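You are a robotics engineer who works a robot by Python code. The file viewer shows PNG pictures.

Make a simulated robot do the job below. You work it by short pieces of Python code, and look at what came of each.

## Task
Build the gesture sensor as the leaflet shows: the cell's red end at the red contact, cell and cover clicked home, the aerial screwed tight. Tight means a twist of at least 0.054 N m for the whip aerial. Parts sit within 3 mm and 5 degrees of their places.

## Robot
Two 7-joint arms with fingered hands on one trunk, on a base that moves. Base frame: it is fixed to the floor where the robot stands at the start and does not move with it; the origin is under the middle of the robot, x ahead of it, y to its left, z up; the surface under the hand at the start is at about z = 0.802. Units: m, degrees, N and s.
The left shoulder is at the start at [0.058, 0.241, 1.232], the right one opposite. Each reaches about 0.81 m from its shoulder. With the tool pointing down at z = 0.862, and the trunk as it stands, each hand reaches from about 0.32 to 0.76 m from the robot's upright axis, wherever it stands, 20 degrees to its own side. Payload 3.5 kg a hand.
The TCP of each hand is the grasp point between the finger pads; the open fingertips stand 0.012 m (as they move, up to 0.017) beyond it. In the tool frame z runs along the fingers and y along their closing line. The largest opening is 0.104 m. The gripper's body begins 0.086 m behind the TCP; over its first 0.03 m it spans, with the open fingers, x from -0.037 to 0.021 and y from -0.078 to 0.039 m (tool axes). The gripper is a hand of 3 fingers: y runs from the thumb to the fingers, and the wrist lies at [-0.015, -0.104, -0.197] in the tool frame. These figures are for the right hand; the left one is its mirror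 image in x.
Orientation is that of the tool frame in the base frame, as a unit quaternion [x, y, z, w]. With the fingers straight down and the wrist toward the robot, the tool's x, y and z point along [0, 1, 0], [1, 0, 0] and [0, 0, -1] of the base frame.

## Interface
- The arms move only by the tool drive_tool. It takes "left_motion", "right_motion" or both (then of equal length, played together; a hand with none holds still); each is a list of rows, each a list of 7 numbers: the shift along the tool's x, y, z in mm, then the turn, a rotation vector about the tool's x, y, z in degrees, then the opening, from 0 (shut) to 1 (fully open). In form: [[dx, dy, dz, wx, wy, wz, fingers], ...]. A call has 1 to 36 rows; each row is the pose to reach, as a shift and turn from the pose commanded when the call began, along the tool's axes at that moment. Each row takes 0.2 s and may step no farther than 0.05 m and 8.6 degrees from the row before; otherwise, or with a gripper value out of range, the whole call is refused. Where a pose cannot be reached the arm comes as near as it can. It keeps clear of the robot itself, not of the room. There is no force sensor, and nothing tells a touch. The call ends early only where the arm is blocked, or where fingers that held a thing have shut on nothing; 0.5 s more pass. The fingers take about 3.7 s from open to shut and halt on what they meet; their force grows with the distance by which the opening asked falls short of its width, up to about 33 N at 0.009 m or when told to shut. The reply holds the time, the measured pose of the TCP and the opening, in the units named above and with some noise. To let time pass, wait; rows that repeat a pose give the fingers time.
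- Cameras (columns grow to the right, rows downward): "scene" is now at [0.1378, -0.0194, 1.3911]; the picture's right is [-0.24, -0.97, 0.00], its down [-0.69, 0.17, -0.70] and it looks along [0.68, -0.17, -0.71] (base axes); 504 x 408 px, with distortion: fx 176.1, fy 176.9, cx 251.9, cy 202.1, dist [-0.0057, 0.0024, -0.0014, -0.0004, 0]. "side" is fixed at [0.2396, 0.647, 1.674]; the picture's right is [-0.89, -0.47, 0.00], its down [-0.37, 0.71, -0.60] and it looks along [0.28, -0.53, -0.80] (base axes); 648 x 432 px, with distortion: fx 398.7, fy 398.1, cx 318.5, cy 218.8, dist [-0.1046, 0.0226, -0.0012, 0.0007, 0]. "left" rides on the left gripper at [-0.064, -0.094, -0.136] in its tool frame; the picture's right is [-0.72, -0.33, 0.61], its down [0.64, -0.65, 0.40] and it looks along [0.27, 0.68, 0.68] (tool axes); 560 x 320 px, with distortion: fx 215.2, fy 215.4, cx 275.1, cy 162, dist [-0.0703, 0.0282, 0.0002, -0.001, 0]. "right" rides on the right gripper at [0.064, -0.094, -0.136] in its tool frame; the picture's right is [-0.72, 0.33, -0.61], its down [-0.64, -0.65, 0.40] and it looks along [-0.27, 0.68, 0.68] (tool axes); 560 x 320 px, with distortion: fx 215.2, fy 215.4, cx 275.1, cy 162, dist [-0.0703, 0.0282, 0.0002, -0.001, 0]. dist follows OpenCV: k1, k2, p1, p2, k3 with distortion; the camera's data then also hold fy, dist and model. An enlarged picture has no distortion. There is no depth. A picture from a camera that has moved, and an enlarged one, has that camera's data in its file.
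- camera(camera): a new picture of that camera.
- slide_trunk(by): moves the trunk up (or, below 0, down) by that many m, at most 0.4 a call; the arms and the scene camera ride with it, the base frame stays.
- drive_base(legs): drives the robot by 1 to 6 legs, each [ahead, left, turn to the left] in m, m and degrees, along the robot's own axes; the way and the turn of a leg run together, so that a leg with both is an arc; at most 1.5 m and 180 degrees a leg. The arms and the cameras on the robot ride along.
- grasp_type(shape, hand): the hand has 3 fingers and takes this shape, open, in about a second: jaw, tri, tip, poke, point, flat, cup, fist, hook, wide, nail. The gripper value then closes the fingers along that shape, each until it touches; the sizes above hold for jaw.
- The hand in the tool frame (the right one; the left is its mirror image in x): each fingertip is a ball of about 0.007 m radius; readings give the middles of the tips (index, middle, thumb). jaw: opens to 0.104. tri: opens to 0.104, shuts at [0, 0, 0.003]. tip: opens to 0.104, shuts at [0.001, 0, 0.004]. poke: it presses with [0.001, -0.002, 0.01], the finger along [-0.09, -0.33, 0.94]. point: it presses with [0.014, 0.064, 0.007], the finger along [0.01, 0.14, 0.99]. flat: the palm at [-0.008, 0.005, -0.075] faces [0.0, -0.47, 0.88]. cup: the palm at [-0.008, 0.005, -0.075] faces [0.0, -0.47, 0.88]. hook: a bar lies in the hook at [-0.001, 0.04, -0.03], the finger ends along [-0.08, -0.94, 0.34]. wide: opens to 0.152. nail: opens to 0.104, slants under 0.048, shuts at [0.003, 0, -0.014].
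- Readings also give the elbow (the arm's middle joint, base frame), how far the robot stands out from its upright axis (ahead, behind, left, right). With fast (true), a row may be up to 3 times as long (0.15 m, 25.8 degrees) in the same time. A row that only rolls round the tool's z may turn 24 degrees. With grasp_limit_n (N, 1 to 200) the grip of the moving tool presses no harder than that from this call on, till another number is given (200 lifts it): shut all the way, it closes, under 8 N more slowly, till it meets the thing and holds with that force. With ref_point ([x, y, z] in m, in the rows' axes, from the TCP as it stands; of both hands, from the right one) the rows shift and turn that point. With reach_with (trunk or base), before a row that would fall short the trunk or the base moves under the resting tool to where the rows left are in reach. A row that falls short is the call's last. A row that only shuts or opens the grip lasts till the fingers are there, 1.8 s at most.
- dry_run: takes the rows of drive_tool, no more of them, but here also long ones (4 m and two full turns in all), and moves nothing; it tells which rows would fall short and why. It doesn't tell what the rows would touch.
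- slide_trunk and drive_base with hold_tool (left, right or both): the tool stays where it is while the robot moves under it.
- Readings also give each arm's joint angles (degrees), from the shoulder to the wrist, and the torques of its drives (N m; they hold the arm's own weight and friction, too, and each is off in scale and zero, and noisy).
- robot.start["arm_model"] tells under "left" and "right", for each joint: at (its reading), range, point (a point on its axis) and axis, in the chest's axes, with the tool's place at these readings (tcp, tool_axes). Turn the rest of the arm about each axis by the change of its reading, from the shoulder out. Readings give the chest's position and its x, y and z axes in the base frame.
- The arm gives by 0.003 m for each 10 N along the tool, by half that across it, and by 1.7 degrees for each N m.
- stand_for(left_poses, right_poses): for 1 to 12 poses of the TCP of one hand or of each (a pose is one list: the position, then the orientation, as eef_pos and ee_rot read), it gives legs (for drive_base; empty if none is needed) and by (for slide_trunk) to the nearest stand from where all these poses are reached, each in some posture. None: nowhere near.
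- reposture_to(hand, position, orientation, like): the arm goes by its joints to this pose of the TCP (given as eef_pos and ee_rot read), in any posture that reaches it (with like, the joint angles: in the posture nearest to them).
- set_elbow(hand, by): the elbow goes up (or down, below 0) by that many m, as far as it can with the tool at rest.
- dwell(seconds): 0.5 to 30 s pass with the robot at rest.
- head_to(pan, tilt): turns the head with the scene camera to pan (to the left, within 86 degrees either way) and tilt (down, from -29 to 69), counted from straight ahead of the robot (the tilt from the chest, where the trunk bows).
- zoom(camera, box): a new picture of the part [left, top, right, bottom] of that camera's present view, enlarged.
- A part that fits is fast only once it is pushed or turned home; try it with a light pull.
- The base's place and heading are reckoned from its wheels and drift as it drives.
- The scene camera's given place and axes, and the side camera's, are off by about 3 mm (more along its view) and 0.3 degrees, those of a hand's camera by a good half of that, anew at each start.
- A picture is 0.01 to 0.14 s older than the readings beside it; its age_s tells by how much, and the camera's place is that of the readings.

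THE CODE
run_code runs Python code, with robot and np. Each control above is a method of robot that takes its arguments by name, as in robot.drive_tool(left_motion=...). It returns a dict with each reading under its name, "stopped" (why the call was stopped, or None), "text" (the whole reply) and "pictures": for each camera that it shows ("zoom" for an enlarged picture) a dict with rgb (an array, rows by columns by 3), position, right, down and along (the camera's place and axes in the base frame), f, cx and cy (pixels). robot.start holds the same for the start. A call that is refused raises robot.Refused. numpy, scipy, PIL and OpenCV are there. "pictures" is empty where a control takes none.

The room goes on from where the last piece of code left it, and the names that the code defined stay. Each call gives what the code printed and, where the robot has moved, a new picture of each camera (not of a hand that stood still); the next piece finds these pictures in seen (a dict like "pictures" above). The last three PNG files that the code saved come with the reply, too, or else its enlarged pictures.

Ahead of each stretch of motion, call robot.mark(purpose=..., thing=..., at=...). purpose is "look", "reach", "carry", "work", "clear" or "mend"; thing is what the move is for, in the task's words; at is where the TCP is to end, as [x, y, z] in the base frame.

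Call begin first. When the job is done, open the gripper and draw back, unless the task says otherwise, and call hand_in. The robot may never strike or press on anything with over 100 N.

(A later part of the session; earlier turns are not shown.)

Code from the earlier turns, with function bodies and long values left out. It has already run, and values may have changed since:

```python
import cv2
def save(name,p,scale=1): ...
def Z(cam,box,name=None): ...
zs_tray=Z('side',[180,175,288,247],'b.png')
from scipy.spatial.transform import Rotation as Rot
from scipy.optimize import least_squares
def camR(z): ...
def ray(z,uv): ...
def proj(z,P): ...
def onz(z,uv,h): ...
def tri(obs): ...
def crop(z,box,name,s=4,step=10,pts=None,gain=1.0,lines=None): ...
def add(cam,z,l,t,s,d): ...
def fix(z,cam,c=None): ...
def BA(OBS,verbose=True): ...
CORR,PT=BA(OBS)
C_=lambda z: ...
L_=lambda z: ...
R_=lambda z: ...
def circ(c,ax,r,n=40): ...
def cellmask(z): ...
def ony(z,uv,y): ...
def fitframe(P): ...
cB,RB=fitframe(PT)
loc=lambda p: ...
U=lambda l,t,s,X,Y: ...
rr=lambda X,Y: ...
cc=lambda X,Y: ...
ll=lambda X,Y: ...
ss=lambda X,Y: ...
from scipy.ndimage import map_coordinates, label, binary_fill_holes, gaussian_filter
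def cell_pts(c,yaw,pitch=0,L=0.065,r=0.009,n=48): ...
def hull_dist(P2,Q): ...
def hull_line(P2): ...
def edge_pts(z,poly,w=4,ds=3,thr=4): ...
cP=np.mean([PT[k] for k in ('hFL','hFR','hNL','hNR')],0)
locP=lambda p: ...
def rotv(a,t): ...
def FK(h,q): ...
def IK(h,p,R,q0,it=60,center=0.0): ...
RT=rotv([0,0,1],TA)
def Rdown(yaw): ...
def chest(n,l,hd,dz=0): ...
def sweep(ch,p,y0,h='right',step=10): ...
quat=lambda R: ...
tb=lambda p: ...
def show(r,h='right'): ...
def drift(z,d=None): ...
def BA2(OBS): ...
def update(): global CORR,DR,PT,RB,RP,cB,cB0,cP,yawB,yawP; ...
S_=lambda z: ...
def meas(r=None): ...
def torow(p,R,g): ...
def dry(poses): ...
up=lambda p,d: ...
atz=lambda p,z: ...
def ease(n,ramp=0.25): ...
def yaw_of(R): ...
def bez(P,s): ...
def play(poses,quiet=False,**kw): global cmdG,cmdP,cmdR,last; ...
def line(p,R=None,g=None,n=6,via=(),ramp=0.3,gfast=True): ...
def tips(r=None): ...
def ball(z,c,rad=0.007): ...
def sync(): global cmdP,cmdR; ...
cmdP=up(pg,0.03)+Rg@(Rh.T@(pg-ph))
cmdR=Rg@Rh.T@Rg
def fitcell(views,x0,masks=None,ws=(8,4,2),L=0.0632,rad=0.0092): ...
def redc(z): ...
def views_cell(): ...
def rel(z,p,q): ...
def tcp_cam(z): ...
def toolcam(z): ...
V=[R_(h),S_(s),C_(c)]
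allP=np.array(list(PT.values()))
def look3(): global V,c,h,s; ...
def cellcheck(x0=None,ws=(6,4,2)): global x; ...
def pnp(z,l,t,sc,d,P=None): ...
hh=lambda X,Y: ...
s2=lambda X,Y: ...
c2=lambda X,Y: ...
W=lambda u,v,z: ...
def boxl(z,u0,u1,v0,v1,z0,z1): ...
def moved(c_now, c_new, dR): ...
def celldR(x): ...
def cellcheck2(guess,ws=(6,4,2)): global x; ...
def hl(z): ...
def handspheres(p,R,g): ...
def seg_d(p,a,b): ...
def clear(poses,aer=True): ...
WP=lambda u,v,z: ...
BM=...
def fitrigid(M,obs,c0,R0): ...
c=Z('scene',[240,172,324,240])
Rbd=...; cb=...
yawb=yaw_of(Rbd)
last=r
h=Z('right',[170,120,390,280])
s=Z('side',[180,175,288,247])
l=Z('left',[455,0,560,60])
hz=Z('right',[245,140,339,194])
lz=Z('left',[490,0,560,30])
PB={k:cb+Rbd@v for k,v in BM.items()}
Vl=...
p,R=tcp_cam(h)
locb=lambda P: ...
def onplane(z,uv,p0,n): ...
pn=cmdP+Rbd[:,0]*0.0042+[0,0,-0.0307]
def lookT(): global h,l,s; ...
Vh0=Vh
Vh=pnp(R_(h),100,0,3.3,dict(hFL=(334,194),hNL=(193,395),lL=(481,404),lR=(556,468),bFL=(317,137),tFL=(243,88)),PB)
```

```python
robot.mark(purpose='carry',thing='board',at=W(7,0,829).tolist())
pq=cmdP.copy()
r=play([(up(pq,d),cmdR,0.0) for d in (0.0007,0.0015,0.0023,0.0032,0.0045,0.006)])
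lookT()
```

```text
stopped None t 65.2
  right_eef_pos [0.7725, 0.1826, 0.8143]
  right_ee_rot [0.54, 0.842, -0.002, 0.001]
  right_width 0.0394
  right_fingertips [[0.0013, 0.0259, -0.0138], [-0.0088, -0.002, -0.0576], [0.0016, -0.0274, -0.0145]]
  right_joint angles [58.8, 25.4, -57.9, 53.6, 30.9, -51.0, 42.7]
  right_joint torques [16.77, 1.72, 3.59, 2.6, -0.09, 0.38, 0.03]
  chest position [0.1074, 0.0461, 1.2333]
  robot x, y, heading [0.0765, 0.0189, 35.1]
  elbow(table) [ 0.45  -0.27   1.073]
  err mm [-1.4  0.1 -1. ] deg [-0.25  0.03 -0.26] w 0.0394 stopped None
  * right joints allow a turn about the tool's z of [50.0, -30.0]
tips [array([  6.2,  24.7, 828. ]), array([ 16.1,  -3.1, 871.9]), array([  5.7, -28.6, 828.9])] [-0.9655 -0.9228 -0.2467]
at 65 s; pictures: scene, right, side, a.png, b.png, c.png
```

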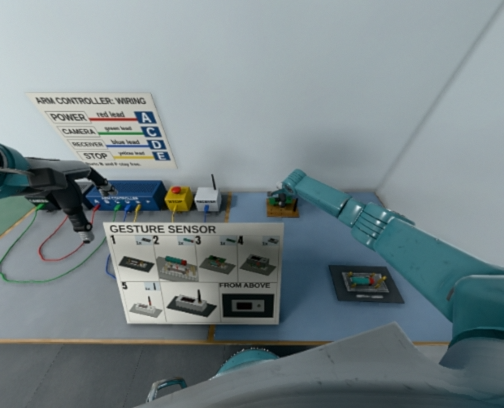

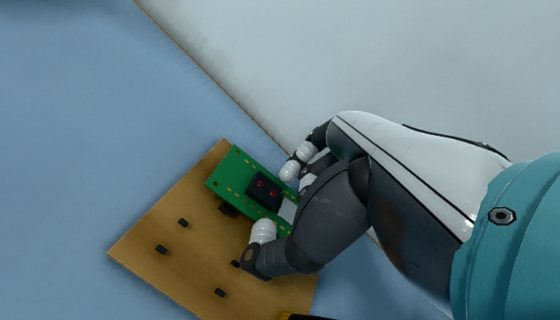

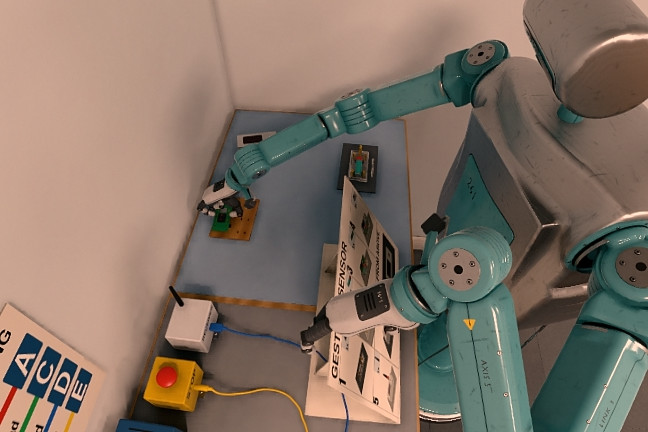

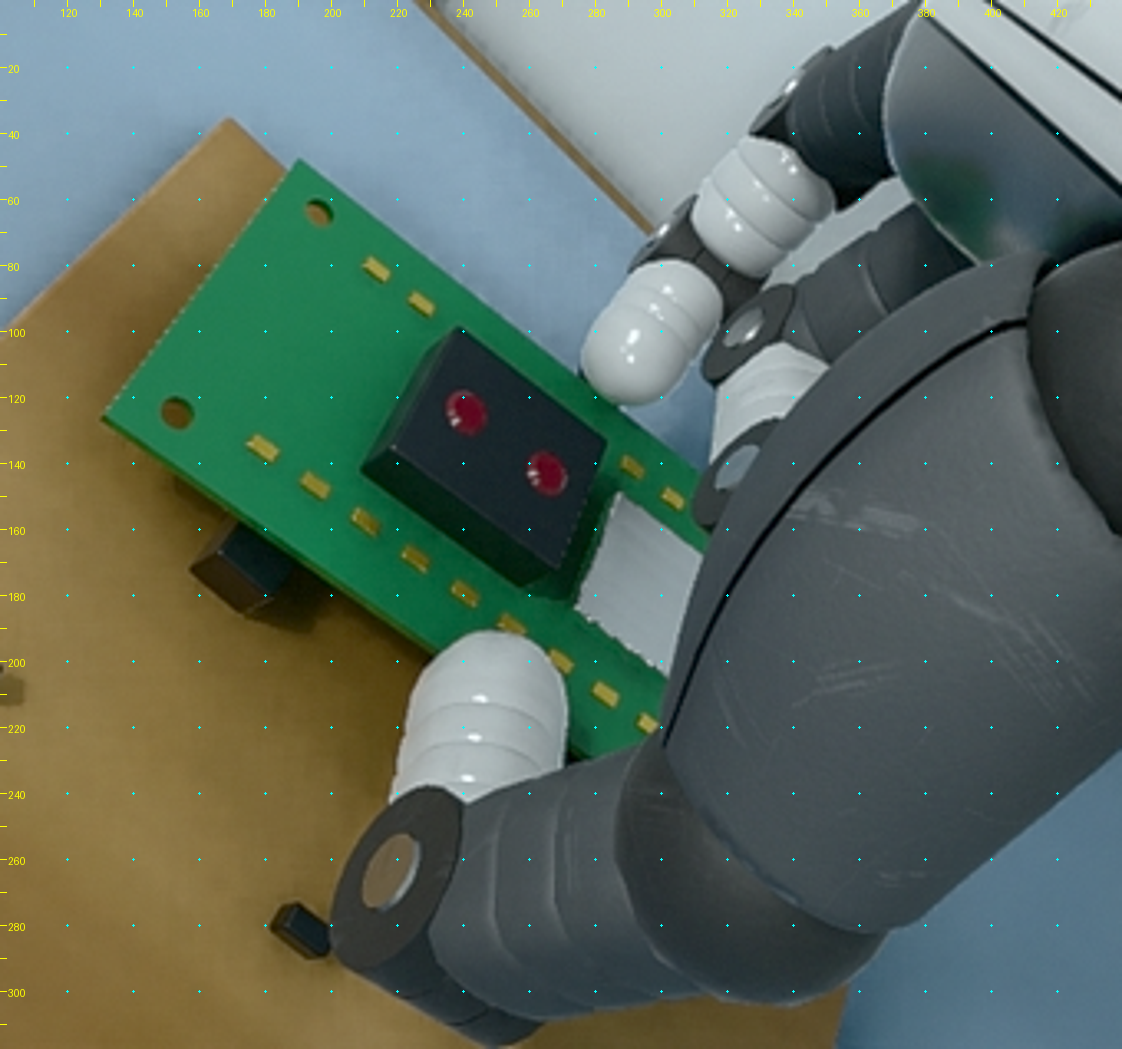

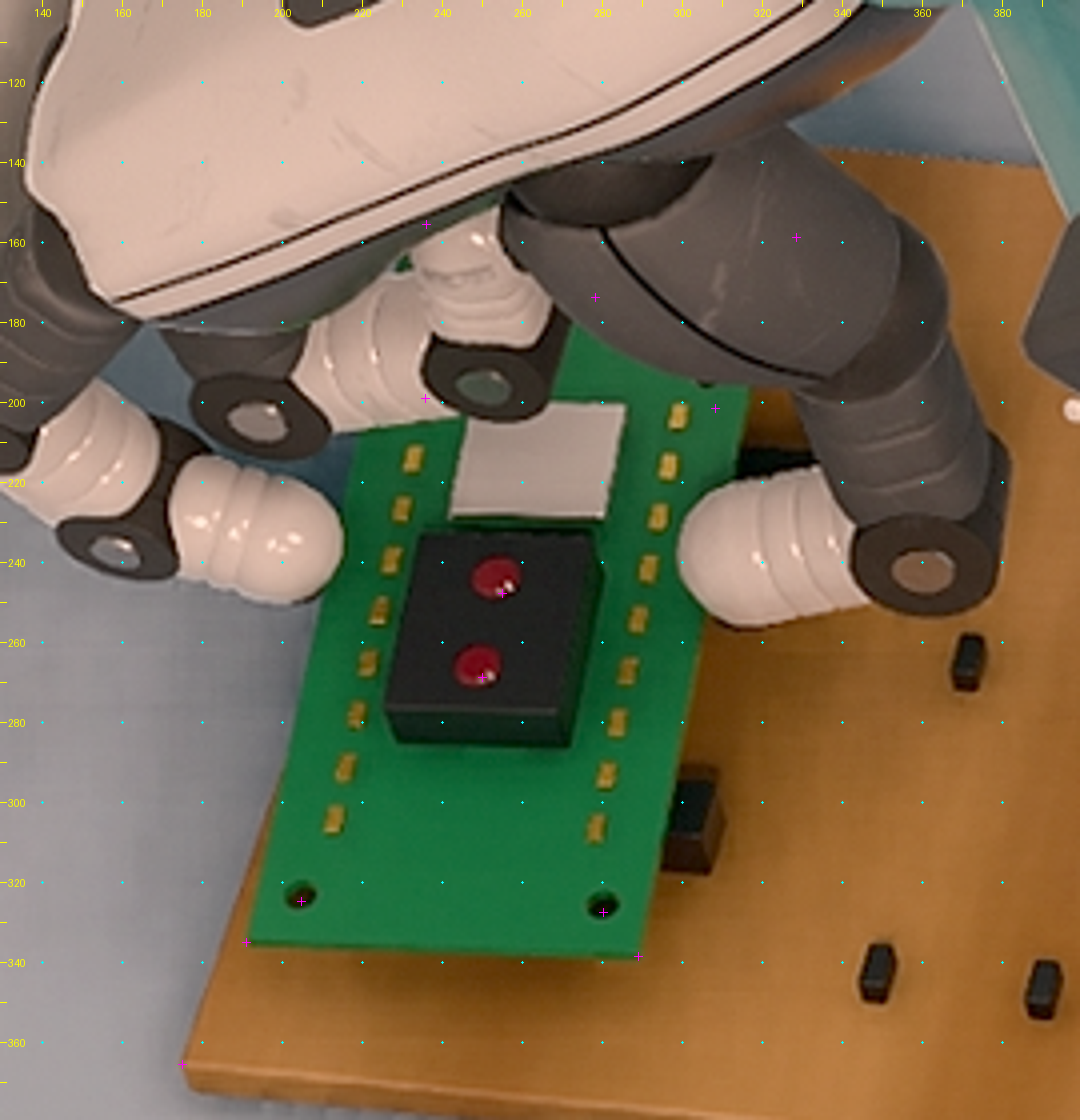

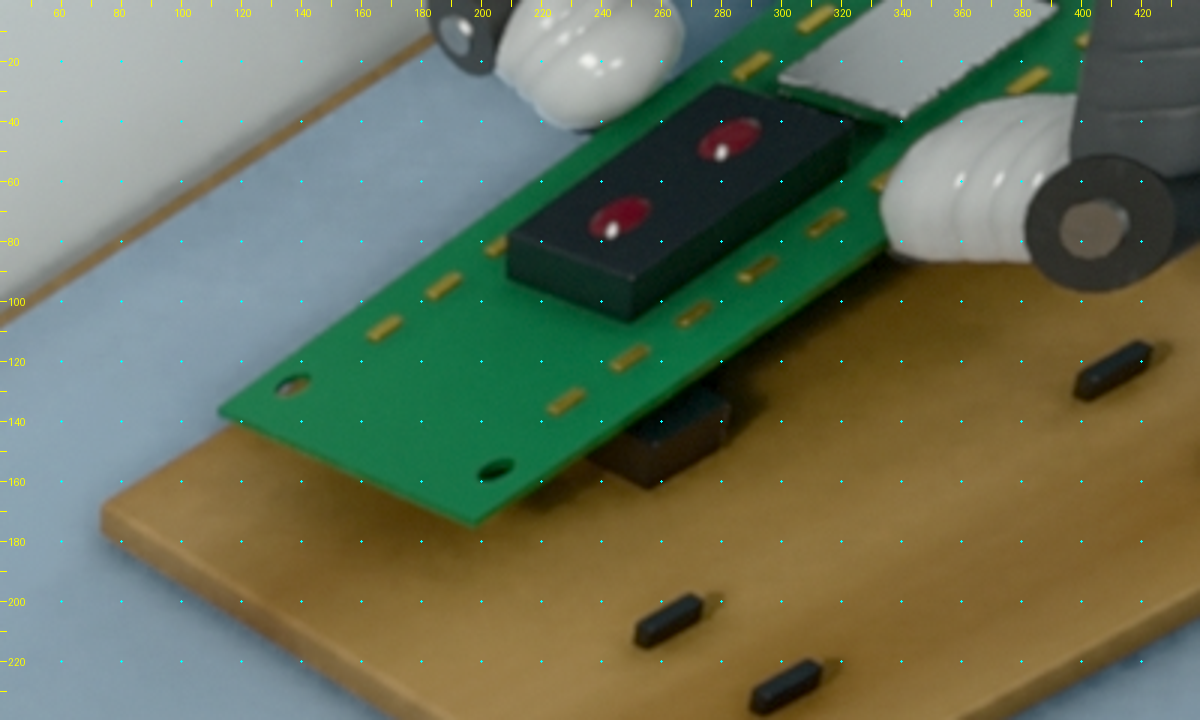

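```python
cb1,Rb1=fitrigid(BM,[(Vl,40,0,3,dict(hFL=(292,385),hNL=(496,469),lL=(620,216),lR=(729,139))),(S_(s),130,100,4,dict(hFL=(300,895),hNL=(603,905),lL=(478,667),lR=(497,578)))],up(cb,0.005),Rbd)
print(locb(cb1),np.degrees(Rot.from_matrix(Rbd.T@Rb1).as_rotvec()),'bottom at rail',(cb1+Rb1@[-0.022,0,0])[2]-cb[2])
# pad model from the tray picture, for automatic tracking
def pads(z,minA=4):
    H,Sa,Vv=cellmask(z);a=z['rgb'].astype(float)
    g=((H>120)&(H<170)&(Sa>0.5)&(Vv>25)).astype(np.uint8)
    m=(H>25)&(H<100)&(Sa>0.4)&(a[...,0]>40);lab,n=label(m);out=[]
    for k in range(1,n+1):
        mk=(lab==k);A=mk.sum()
        if A<minA or A>200: continue
        ring=(cv2.dilate(mk.astype(np.uint8),np.ones((7,7)))>0)&~(cv2.dilate(mk.astype(np.uint8),np.ones((3,3)))>0)
        if g[ring].mean()<0.8: continue
        yy,xx=np.nonzero(mk);out.append((xx.mean(),yy.mean()))
    return np.array(out).reshape(-1,2)
pp_=np.array([locP(onz(S_(zs_tray),uv,cP[2]+0.0004)) for uv in pads(zs_tray)]);print(pp_[np.lexsort((pp_[:,0],pp_[:,1]>0))].round(1))
h_a=h
r=play([(up(pq,d),cmdR,0.0) for d in (0.008,0.011,0.013)],quiet=True)
lookT();print(pads(h_a).round(1).tolist(),pads(h).round(1).tolist(),sep='\n')
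```

```text
res px 0.16 0.31
[ -0.8689  -0.5066 820.7208] [-0.3263 -3.3117  0.1448] bottom at rail 0.003355593482739172
[[-26.  -14.7 816.8]
 [-19.  -14.7 816.8]
 [-12.3 -14.8 816.8]
 [ -5.1 -14.7 816.8]
 [  1.9 -14.7 816.8]
 [  8.9 -14.8 816.8]
 [ 16.  -14.8 816.8]
 [ 23.  -14.8 816.8]
 [ 30.  -14.6 816.8]
 [-26.1  14.9 816.8]
 [-19.1  15.  816.8]
 [-12.1  15.  816.8]
 [ -5.2  14.9 816.8]
 [ 15.9  15.  816.8]
 [ 22.9  14.9 816.8]
 [ 29.9  14.9 816.8]]
  err mm [-0.   0.9 -1.2] deg [-0.25  0.03 -0.26] w 0.0394 stopped None
tips [array([  6.1,  26.3, 834.8]), array([ 15.9,  -1.5, 878.7]), array([  5.6, -27. , 835.7])] [-0.1623 -0.1358 -0.7614]
[[195.6, 64.7], [213.7, 81.0], [227.5, 91.6], [152.6, 125.1], [179.2, 135.2], [291.2, 141.0], [195.1, 146.7], [303.6, 150.7], [210.1, 157.5], [225.6, 168.8], [240.4, 179.3], [282.9, 209.8]]
[[213.5, 81.1], [227.3, 91.7], [152.4, 125.2], [179.1, 135.3], [291.0, 140.7], [195.1, 146.7], [303.6, 150.6], [209.9, 157.7], [225.6, 168.8], [240.3, 179.3], [283.1, 209.8]]
at 66 s; pictures: scene, right, side, a.png, b.png, c.png
```

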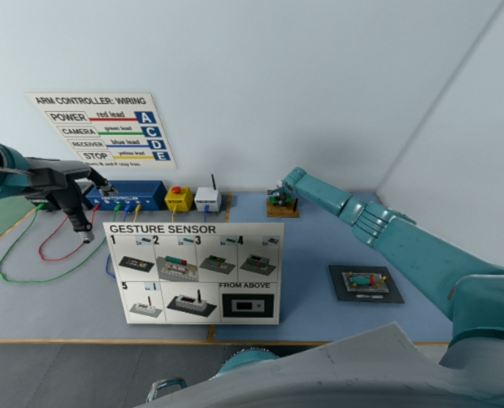

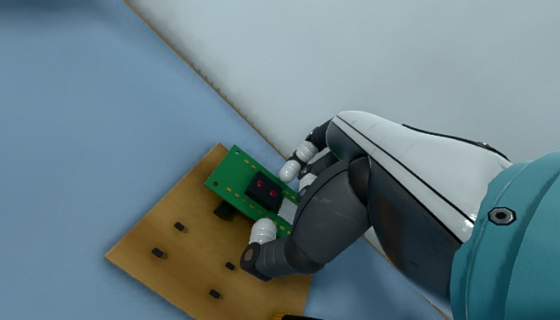

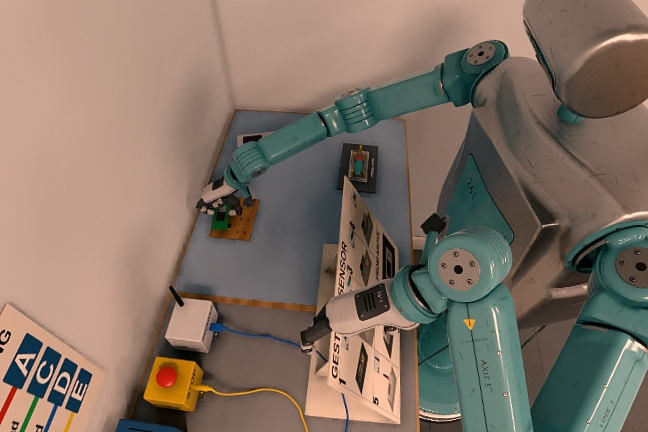

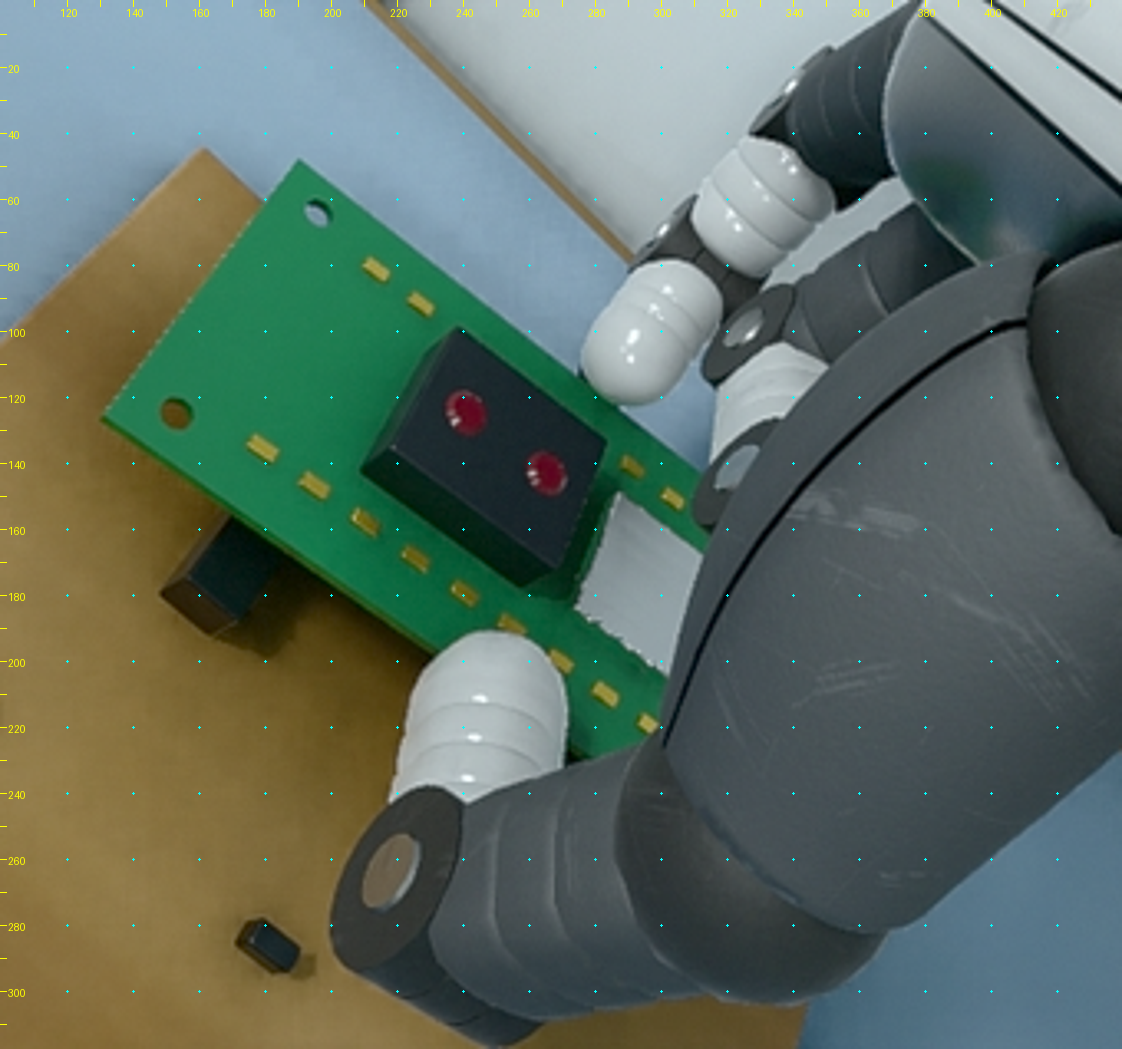

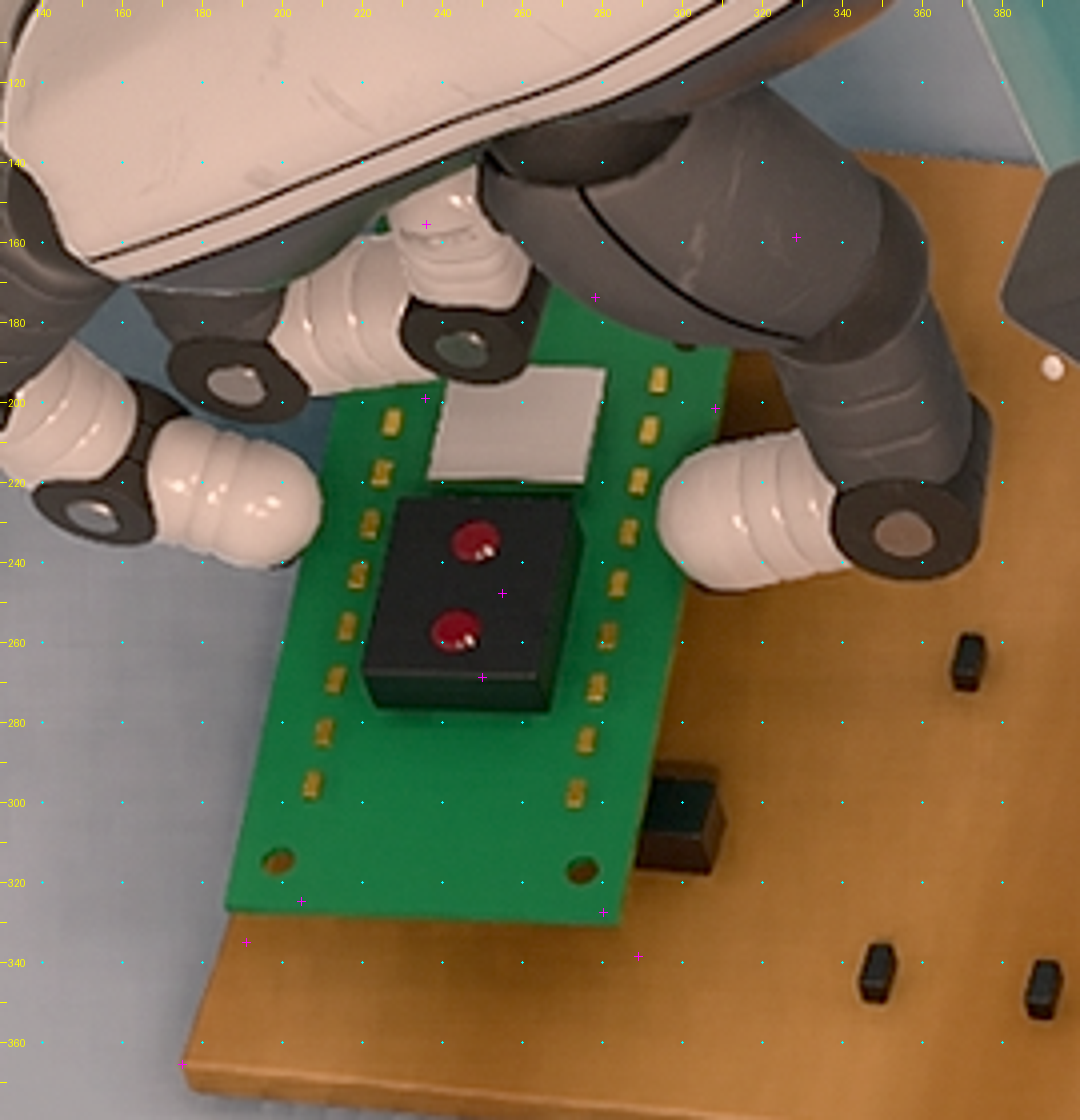

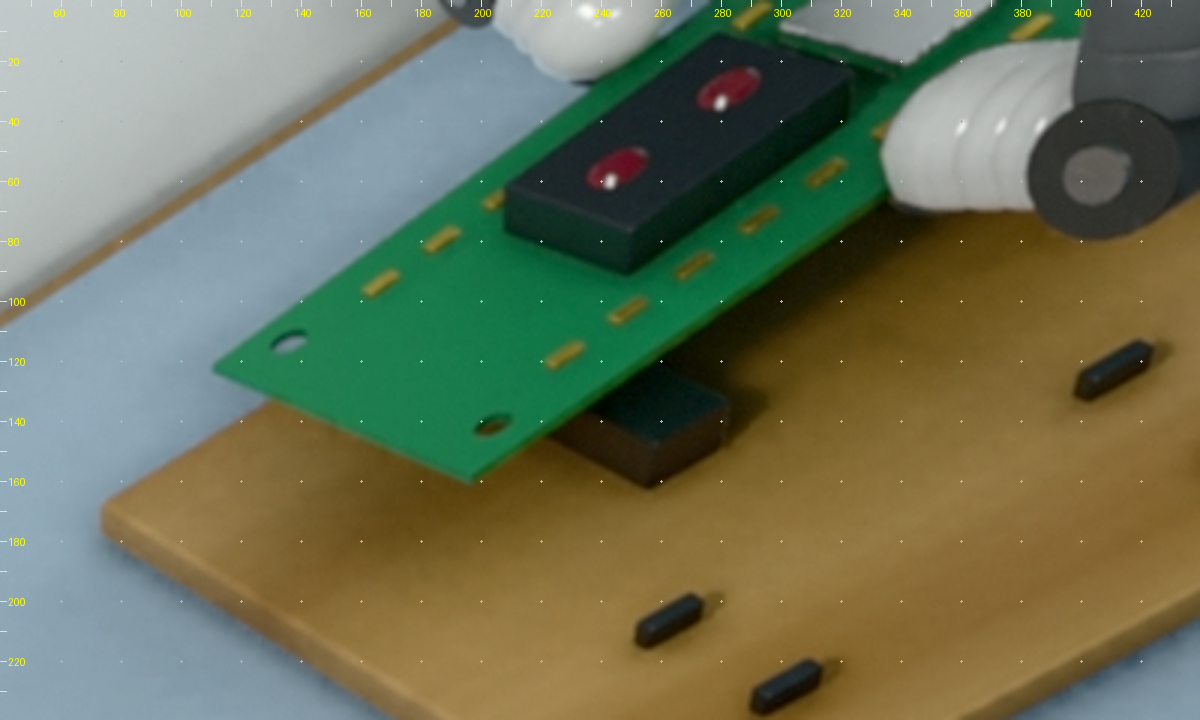

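```python
# board pose relative to the commanded pose (from the 6 mm lift)
pc6=up(pq,0.006);bT=cmdR.T@(cb1-pc6);bR=cmdR.T@Rb1;print(bT*1000)
def hand_for(c_,R_0): 
    R=R_0@bR.T;return c_-R@bT,R
p1,R1=hand_for(W(0,0,864),RB)
ctrl=[up(cmdP,0.06)+RT@[-0.01,0.025,0],atz(cmdP+RT@[-0.13,0.03,0],0.91),atz(p1+RT@[0.13,0.03,0],0.875),atz(p1+RT@[0.02,0,0],0.868)]
poses=line(p1,R1,0.0,n=22,via=ctrl,ramp=0.35)
clear(poses)
G=np.array([[u_,v_,0] for u_ in np.linspace(-42,62,9) for v_ in (-22,0,22)])/1000
A=PT['atip']
print('board-aerial',min(seg_d(p_+R_0@(bT+bR@g_),A,atz(A,0.808))-0.007 for p_,R_0,_ in poses for g_ in G))
print([np.r_[tb(p_[0])].round(3).tolist() for p_ in poses])
dry(poses+[(*hand_for(W(0,0,836),RB),0)]);
```

```text
[ 9.0689 -0.5066 -5.4208]
{'aer': np.float64(0.005), 'leaf': np.float64(0.073), 'back': np.float64(0.032), 'right': np.float64(0.188)}
board-aerial -0.0032066993601566167
[[0.787, -0.11, 0.824], [0.785, -0.108, 0.829], [0.782, -0.105, 0.838], [0.774, -0.103, 0.847], [0.761, -0.102, 0.858], [0.744, -0.106, 0.867], [0.721, -0.116, 0.875], [0.695, -0.132, 0.881], [0.668, -0.153, 0.884], [0.639, -0.178, 0.885], [0.61, -0.205, 0.884], [0.581, -0.233, 0.882], [0.552, -0.261, 0.879], [0.525, -0.286, 0.875], [0.5, -0.307, 0.872], [0.478, -0.323, 0.868], [0.459, -0.334, 0.865], [0.446, -0.34, 0.863], [0.438, -0.343, 0.861], [0.433, -0.344, 0.859], [0.43, -0.344, 0.858], [0.43, -0.344, 0.858]]
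every row is in reach
right fingertips at the last pose, as now bent (base frame): [[0.548, -0.156, 0.844], [0.526, -0.177, 0.886], [0.498, -0.174, 0.845]]
at 66 s; pictures: scene, side
```

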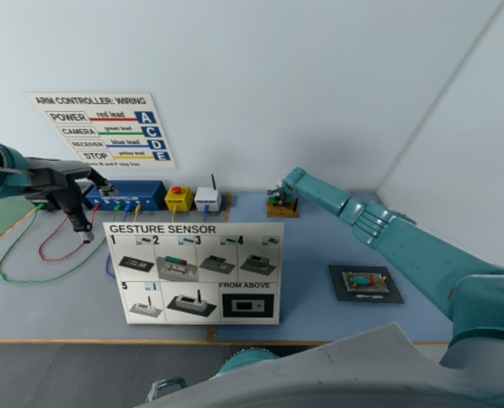

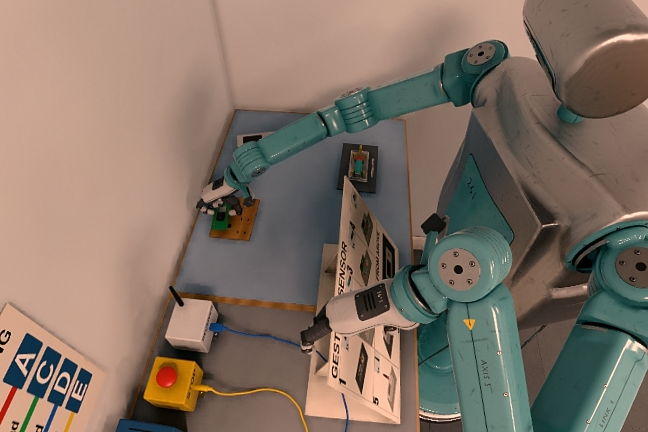

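```python
ctrl=[up(cmdP,0.07)+RT@[0,0.015,0],up(cmdP,0.135)+RT@[-0.02,0.03,0],atz(cmdP+RT@[-0.14,0.02,0],0.95),atz(p1+RT@[0.13,0.03,0],0.88),atz(p1+RT@[0.02,0,0],0.866)]
poses=line(p1,R1,0.0,n=24,via=ctrl,ramp=0.3)
clear(poses)
dmin=min(seg_d(p_+R_0@(bT+bR@g_),A,atz(A,0.808))-0.007 for p_,R_0,_ in poses for g_ in G);print(dmin)
print([np.r_[tb(p_[0])].round(3).tolist() for p_ in poses])
d=dry(poses)
def lookB():
    global h,s,c,V
    h=Z('right',[170,120,390,280]);s=Z('side',[305,130,413,202]);c=Z('scene',[325,245,409,313]);V=[R_(h),S_(s),C_(c)]
    print('cam-tcp err',((tcp_cam(h)[0]-cmdP)*1000).round(1),'torques',last['right_joint torques'])
    for z,n,b,sc in ((V[0],'a.png',(60,0,400,318),3.3),(V[1],'b.png',(210,60,450,330),4),(V[2],'c.png',(90,100,400,300),3.7)):
        crop(z,b,n,sc,pts=proj(z,allP),gain=1.4)
if dmin>0.018 and 'every row is in reach' in d['text']:
    r=play(poses);lookB();print(pads(h).round(1).tolist())
```

```text
{'aer': np.float64(0.023), 'leaf': np.float64(0.066), 'back': np.float64(0.031), 'right': np.float64(0.188)}
0.018094700259317083
[[0.787, -0.111, 0.825], [0.787, -0.109, 0.832], [0.786, -0.107, 0.843], [0.784, -0.104, 0.858], [0.779, -0.101, 0.874], [0.771, -0.1, 0.889], [0.758, -0.101, 0.903], [0.742, -0.106, 0.913], [0.722, -0.115, 0.919], [0.7, -0.129, 0.922], [0.675, -0.147, 0.922], [0.648, -0.169, 0.919], [0.62, -0.195, 0.913], [0.592, -0.222, 0.906], [0.563, -0.249, 0.897], [0.535, -0.275, 0.889], [0.509, -0.299, 0.88], [0.485, -0.318, 0.873], [0.464, -0.331, 0.867], [0.449, -0.339, 0.863], [0.439, -0.343, 0.861], [0.433, -0.344, 0.859], [0.43, -0.344, 0.858], [0.43, -0.344, 0.858]]
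every row is in reach
right fingertips at the last pose, as now bent (base frame): [[0.549, -0.156, 0.872], [0.526, -0.177, 0.914], [0.498, -0.174, 0.873]]
stopped None t 71.3
  right_eef_pos [0.5235, -0.1641, 0.8591]
  right_ee_rot [0.578, 0.815, 0.02, -0.021]
  right_width 0.0394
  right_fingertips [[0.0013, 0.0259, -0.0138], [-0.0088, -0.002, -0.0576], [0.0016, -0.0274, -0.0145]]
  right_joint angles [18.3, 105.4, -78.2, 138.5, -19.0, -43.1, 123.8]
  right_joint torques [3.05, 8.36, 2.04, 1.68, -0.15, -0.25, 0.04]
  chest position [0.1068, 0.0471, 1.2321]
  robot x, y, heading [0.0765, 0.0188, 35.1]
  elbow(table) [ 0.264 -0.516  1.284]
  err mm [-1.8  0.5  1. ] deg [-0.02 -0.02 -0.3 ] w 0.0394 stopped None
  * right joints allow a turn about the tool's z of [100.0, -40.0]
cam-tcp err [-2.4 -0.9  1.7] torques [3.05, 8.36, 2.04, 1.68, -0.15, -0.25, 0.04]
[[210.3, 84.3], [224.5, 94.0], [175.9, 137.8], [291.5, 140.6], [191.9, 148.4], [304.8, 149.8], [207.8, 159.1], [223.4, 169.4], [238.7, 179.5], [284.3, 209.0]]
at 71 s; pictures: scene, right, side, a.png, b.png, c.png
```

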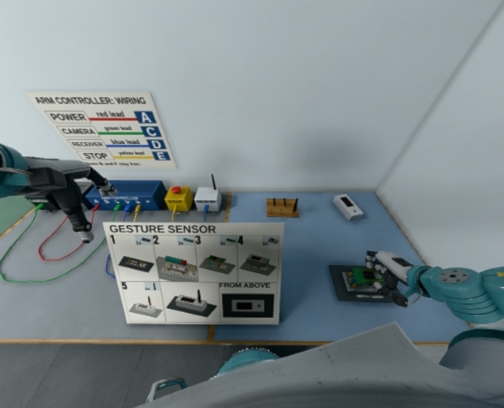

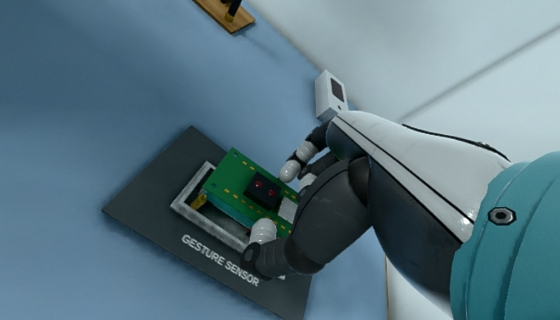

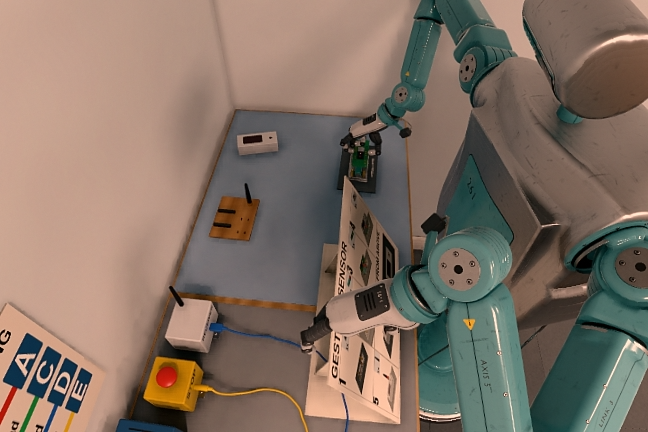

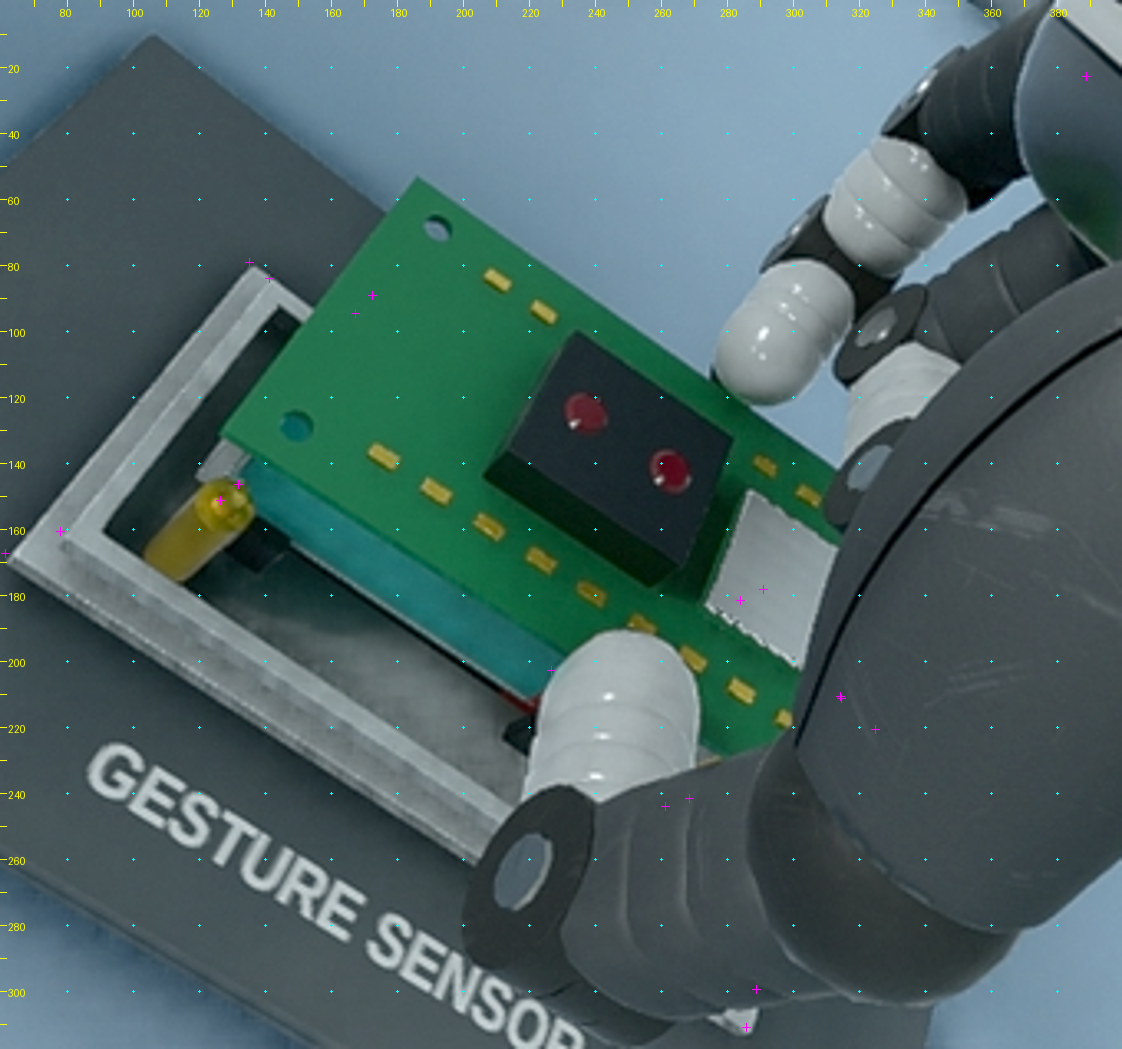

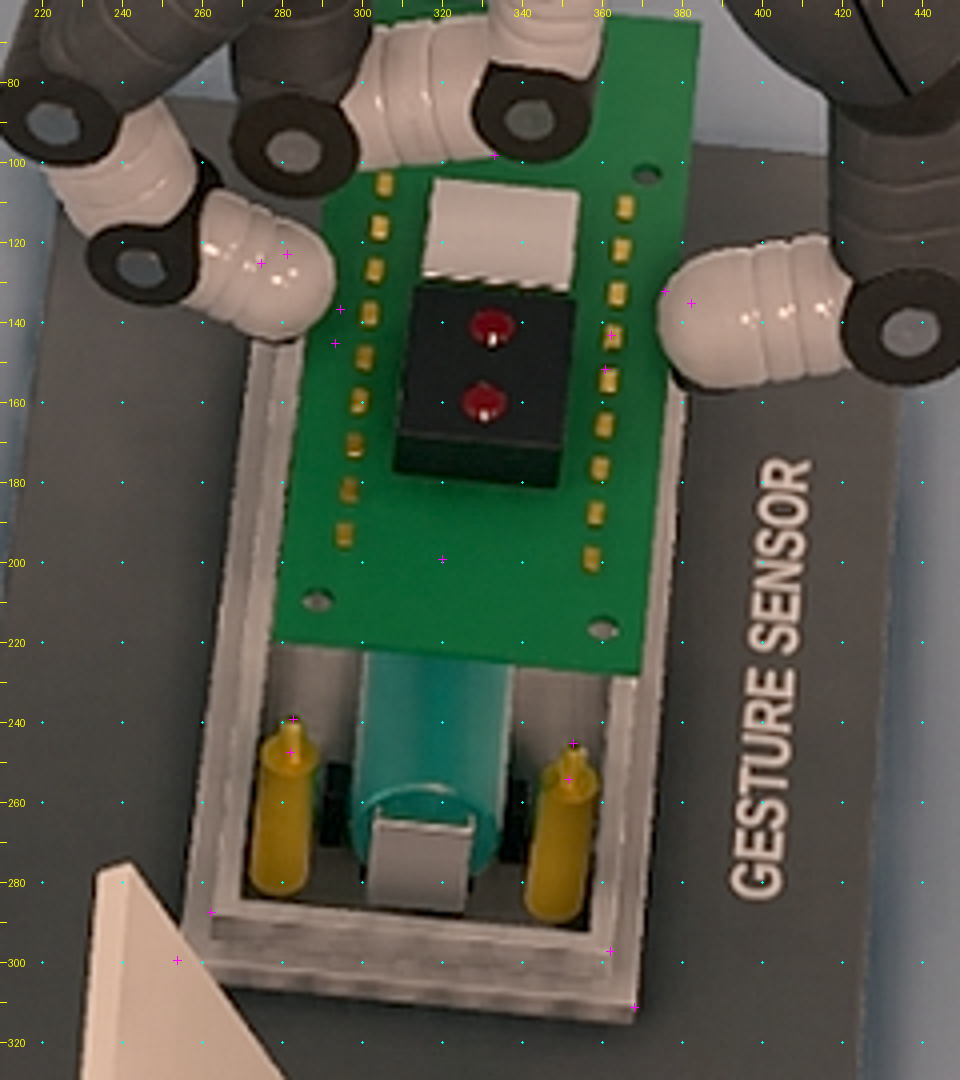

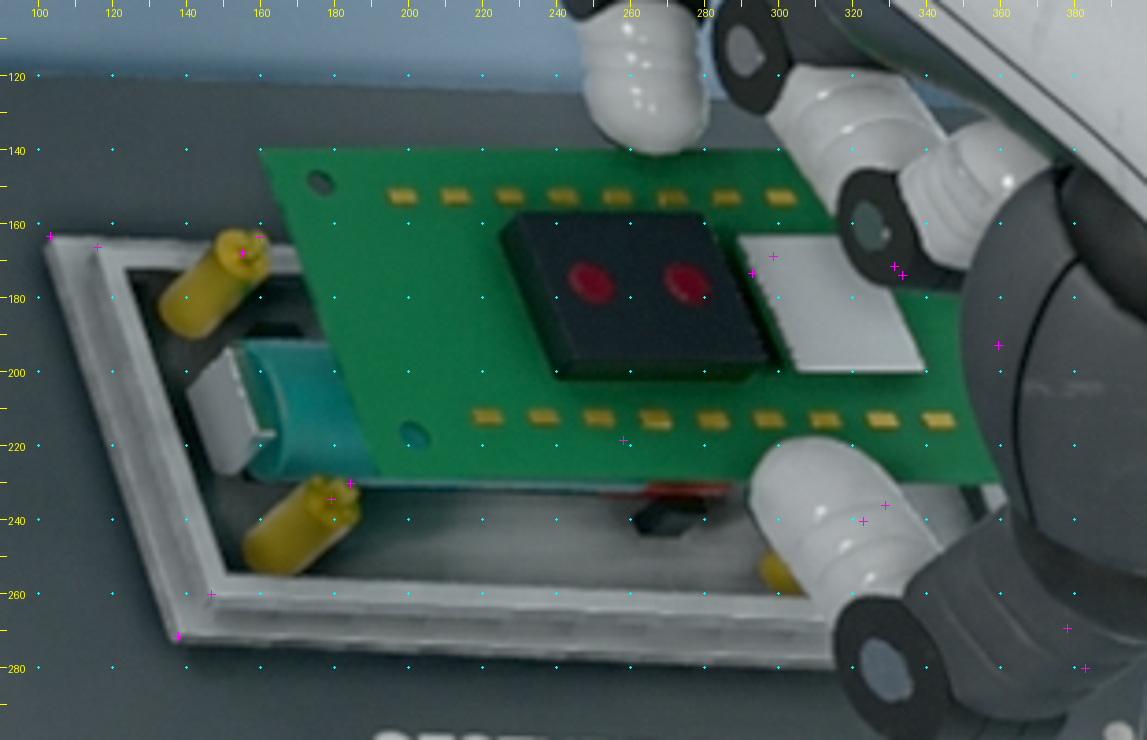

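```python
PADS=np.array([[-26.05+7*k,v_,0.4] for v_ in (-14.75,14.95) for k in range(9)])/1000
def boardfit(views,c0,R0):
    D=[pads(z) for z in views];c_,R_0=c0,R0
    for tol in (5,2.5,1.5):
        O=[]
        for z,d in zip(views,D):
            uv=proj(z,c_+PADS@R_0.T);dd=np.linalg.norm(uv[:,None]-d[None],axis=2);j=dd.argmin(1);ok=dd.min(1)<tol;O.append((z,PADS[ok],d[j[ok]]))
        f=lambda x:np.concatenate([(proj(z,c_+x[:3]+X@(Rot.from_rotvec(x[3:]).as_matrix()@R_0).T)-uv).ravel() for z,X,uv in O])
        s_=least_squares(f,np.zeros(6),x_scale=[.001]*3+[.02]*3,loss='soft_l1',f_scale=0.4)
        c_,R_0=c_+s_.x[:3],Rot.from_rotvec(s_.x[3:]).as_matrix()@R_0
    print('board',loc(c_).round(2),np.degrees(Rot.from_matrix(RB.T@R_0).as_rotvec()).round(2),'n',[len(o[1]) for o in O],'res',np.abs(s_.fun).mean().round(2))
    return c_,R_0
cbb,Rbb=fitrigid(BM,[(V[2],90,100,3.7,dict(hFL=(320,182),hNL=(414,435),lL=(591,283),lR=(687,284),bFL=(260,148))),(V[1],210,60,4,dict(hFL=(318,600),hNL=(603,628),hNR=(647,173),lL=(484,403),lR=(491,327),bNR=(701,21)))],W(0,0,864),RB)
print(loc(cbb),np.degrees(Rot.from_matrix(RB.T@Rbb).as_rotvec()))
cbb,Rbb=boardfit(V[1:],cbb,Rbb)
_=boardfit(V[:1],cbb,Rbb)
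for k in ('tipFL','tipFR','tipNL','tipNR','pFL','pFR','pNL','pNR','stud'): print(k,loc(PT[k]).round(2))
```

```text
res px 0.15 0.49
[ -1.041   -1.6481 865.6233] [-0.2738 -5.3617 -0.2491]
board [ -1.27  -1.81 865.96] [-0.36 -5.19 -0.26] n [17, 17] res 0.14
board [ -0.62  -1.91 866.44] [-0.31 -5.39 -0.57] n [10] res 0.1
tipFL [-35.87  16.98 840.78]
tipFR [ 35.74  16.81 840.95]
tipNL [-35.81 -16.97 841.18]
tipNR [ 35.49 -17.17 841.12]
pFL [-35.93  16.97 834.98]
pFR [ 35.99  17.01 834.75]
pNL [-35.92 -16.95 835.07]
pNR [ 35.86 -17.03 834.81]
stud [ 51.78  -0.24 854.28]
at 71 s; pictures: none, as the robot has not moved
```

```python
tgt=W(-0.05,-0.05,857.5)
pn,Rn=moved(cbb,tgt,RB@Rbb.T)
r=play(line(pn,Rn,n=5),quiet=True);lookB()
cbb,Rbb=boardfit(V[1:],tgt,RB)
```

```text
err mm [-1.4  0.4  0.4] deg [-0.18  0.05 -0.1 ] w 0.0394 stopped None
cam-tcp err [-1.7 -0.5  0.3] torques [2.98, 8.73, 1.98, 0.91, -0.23, -0.12, 0.07]
board [ -0.29  -0.08 857.18] [ 0.11 -0.31  0.13] n [18, 16] res 0.14
at 73 s; pictures: scene, right, side, a.png, b.png, c.png
```

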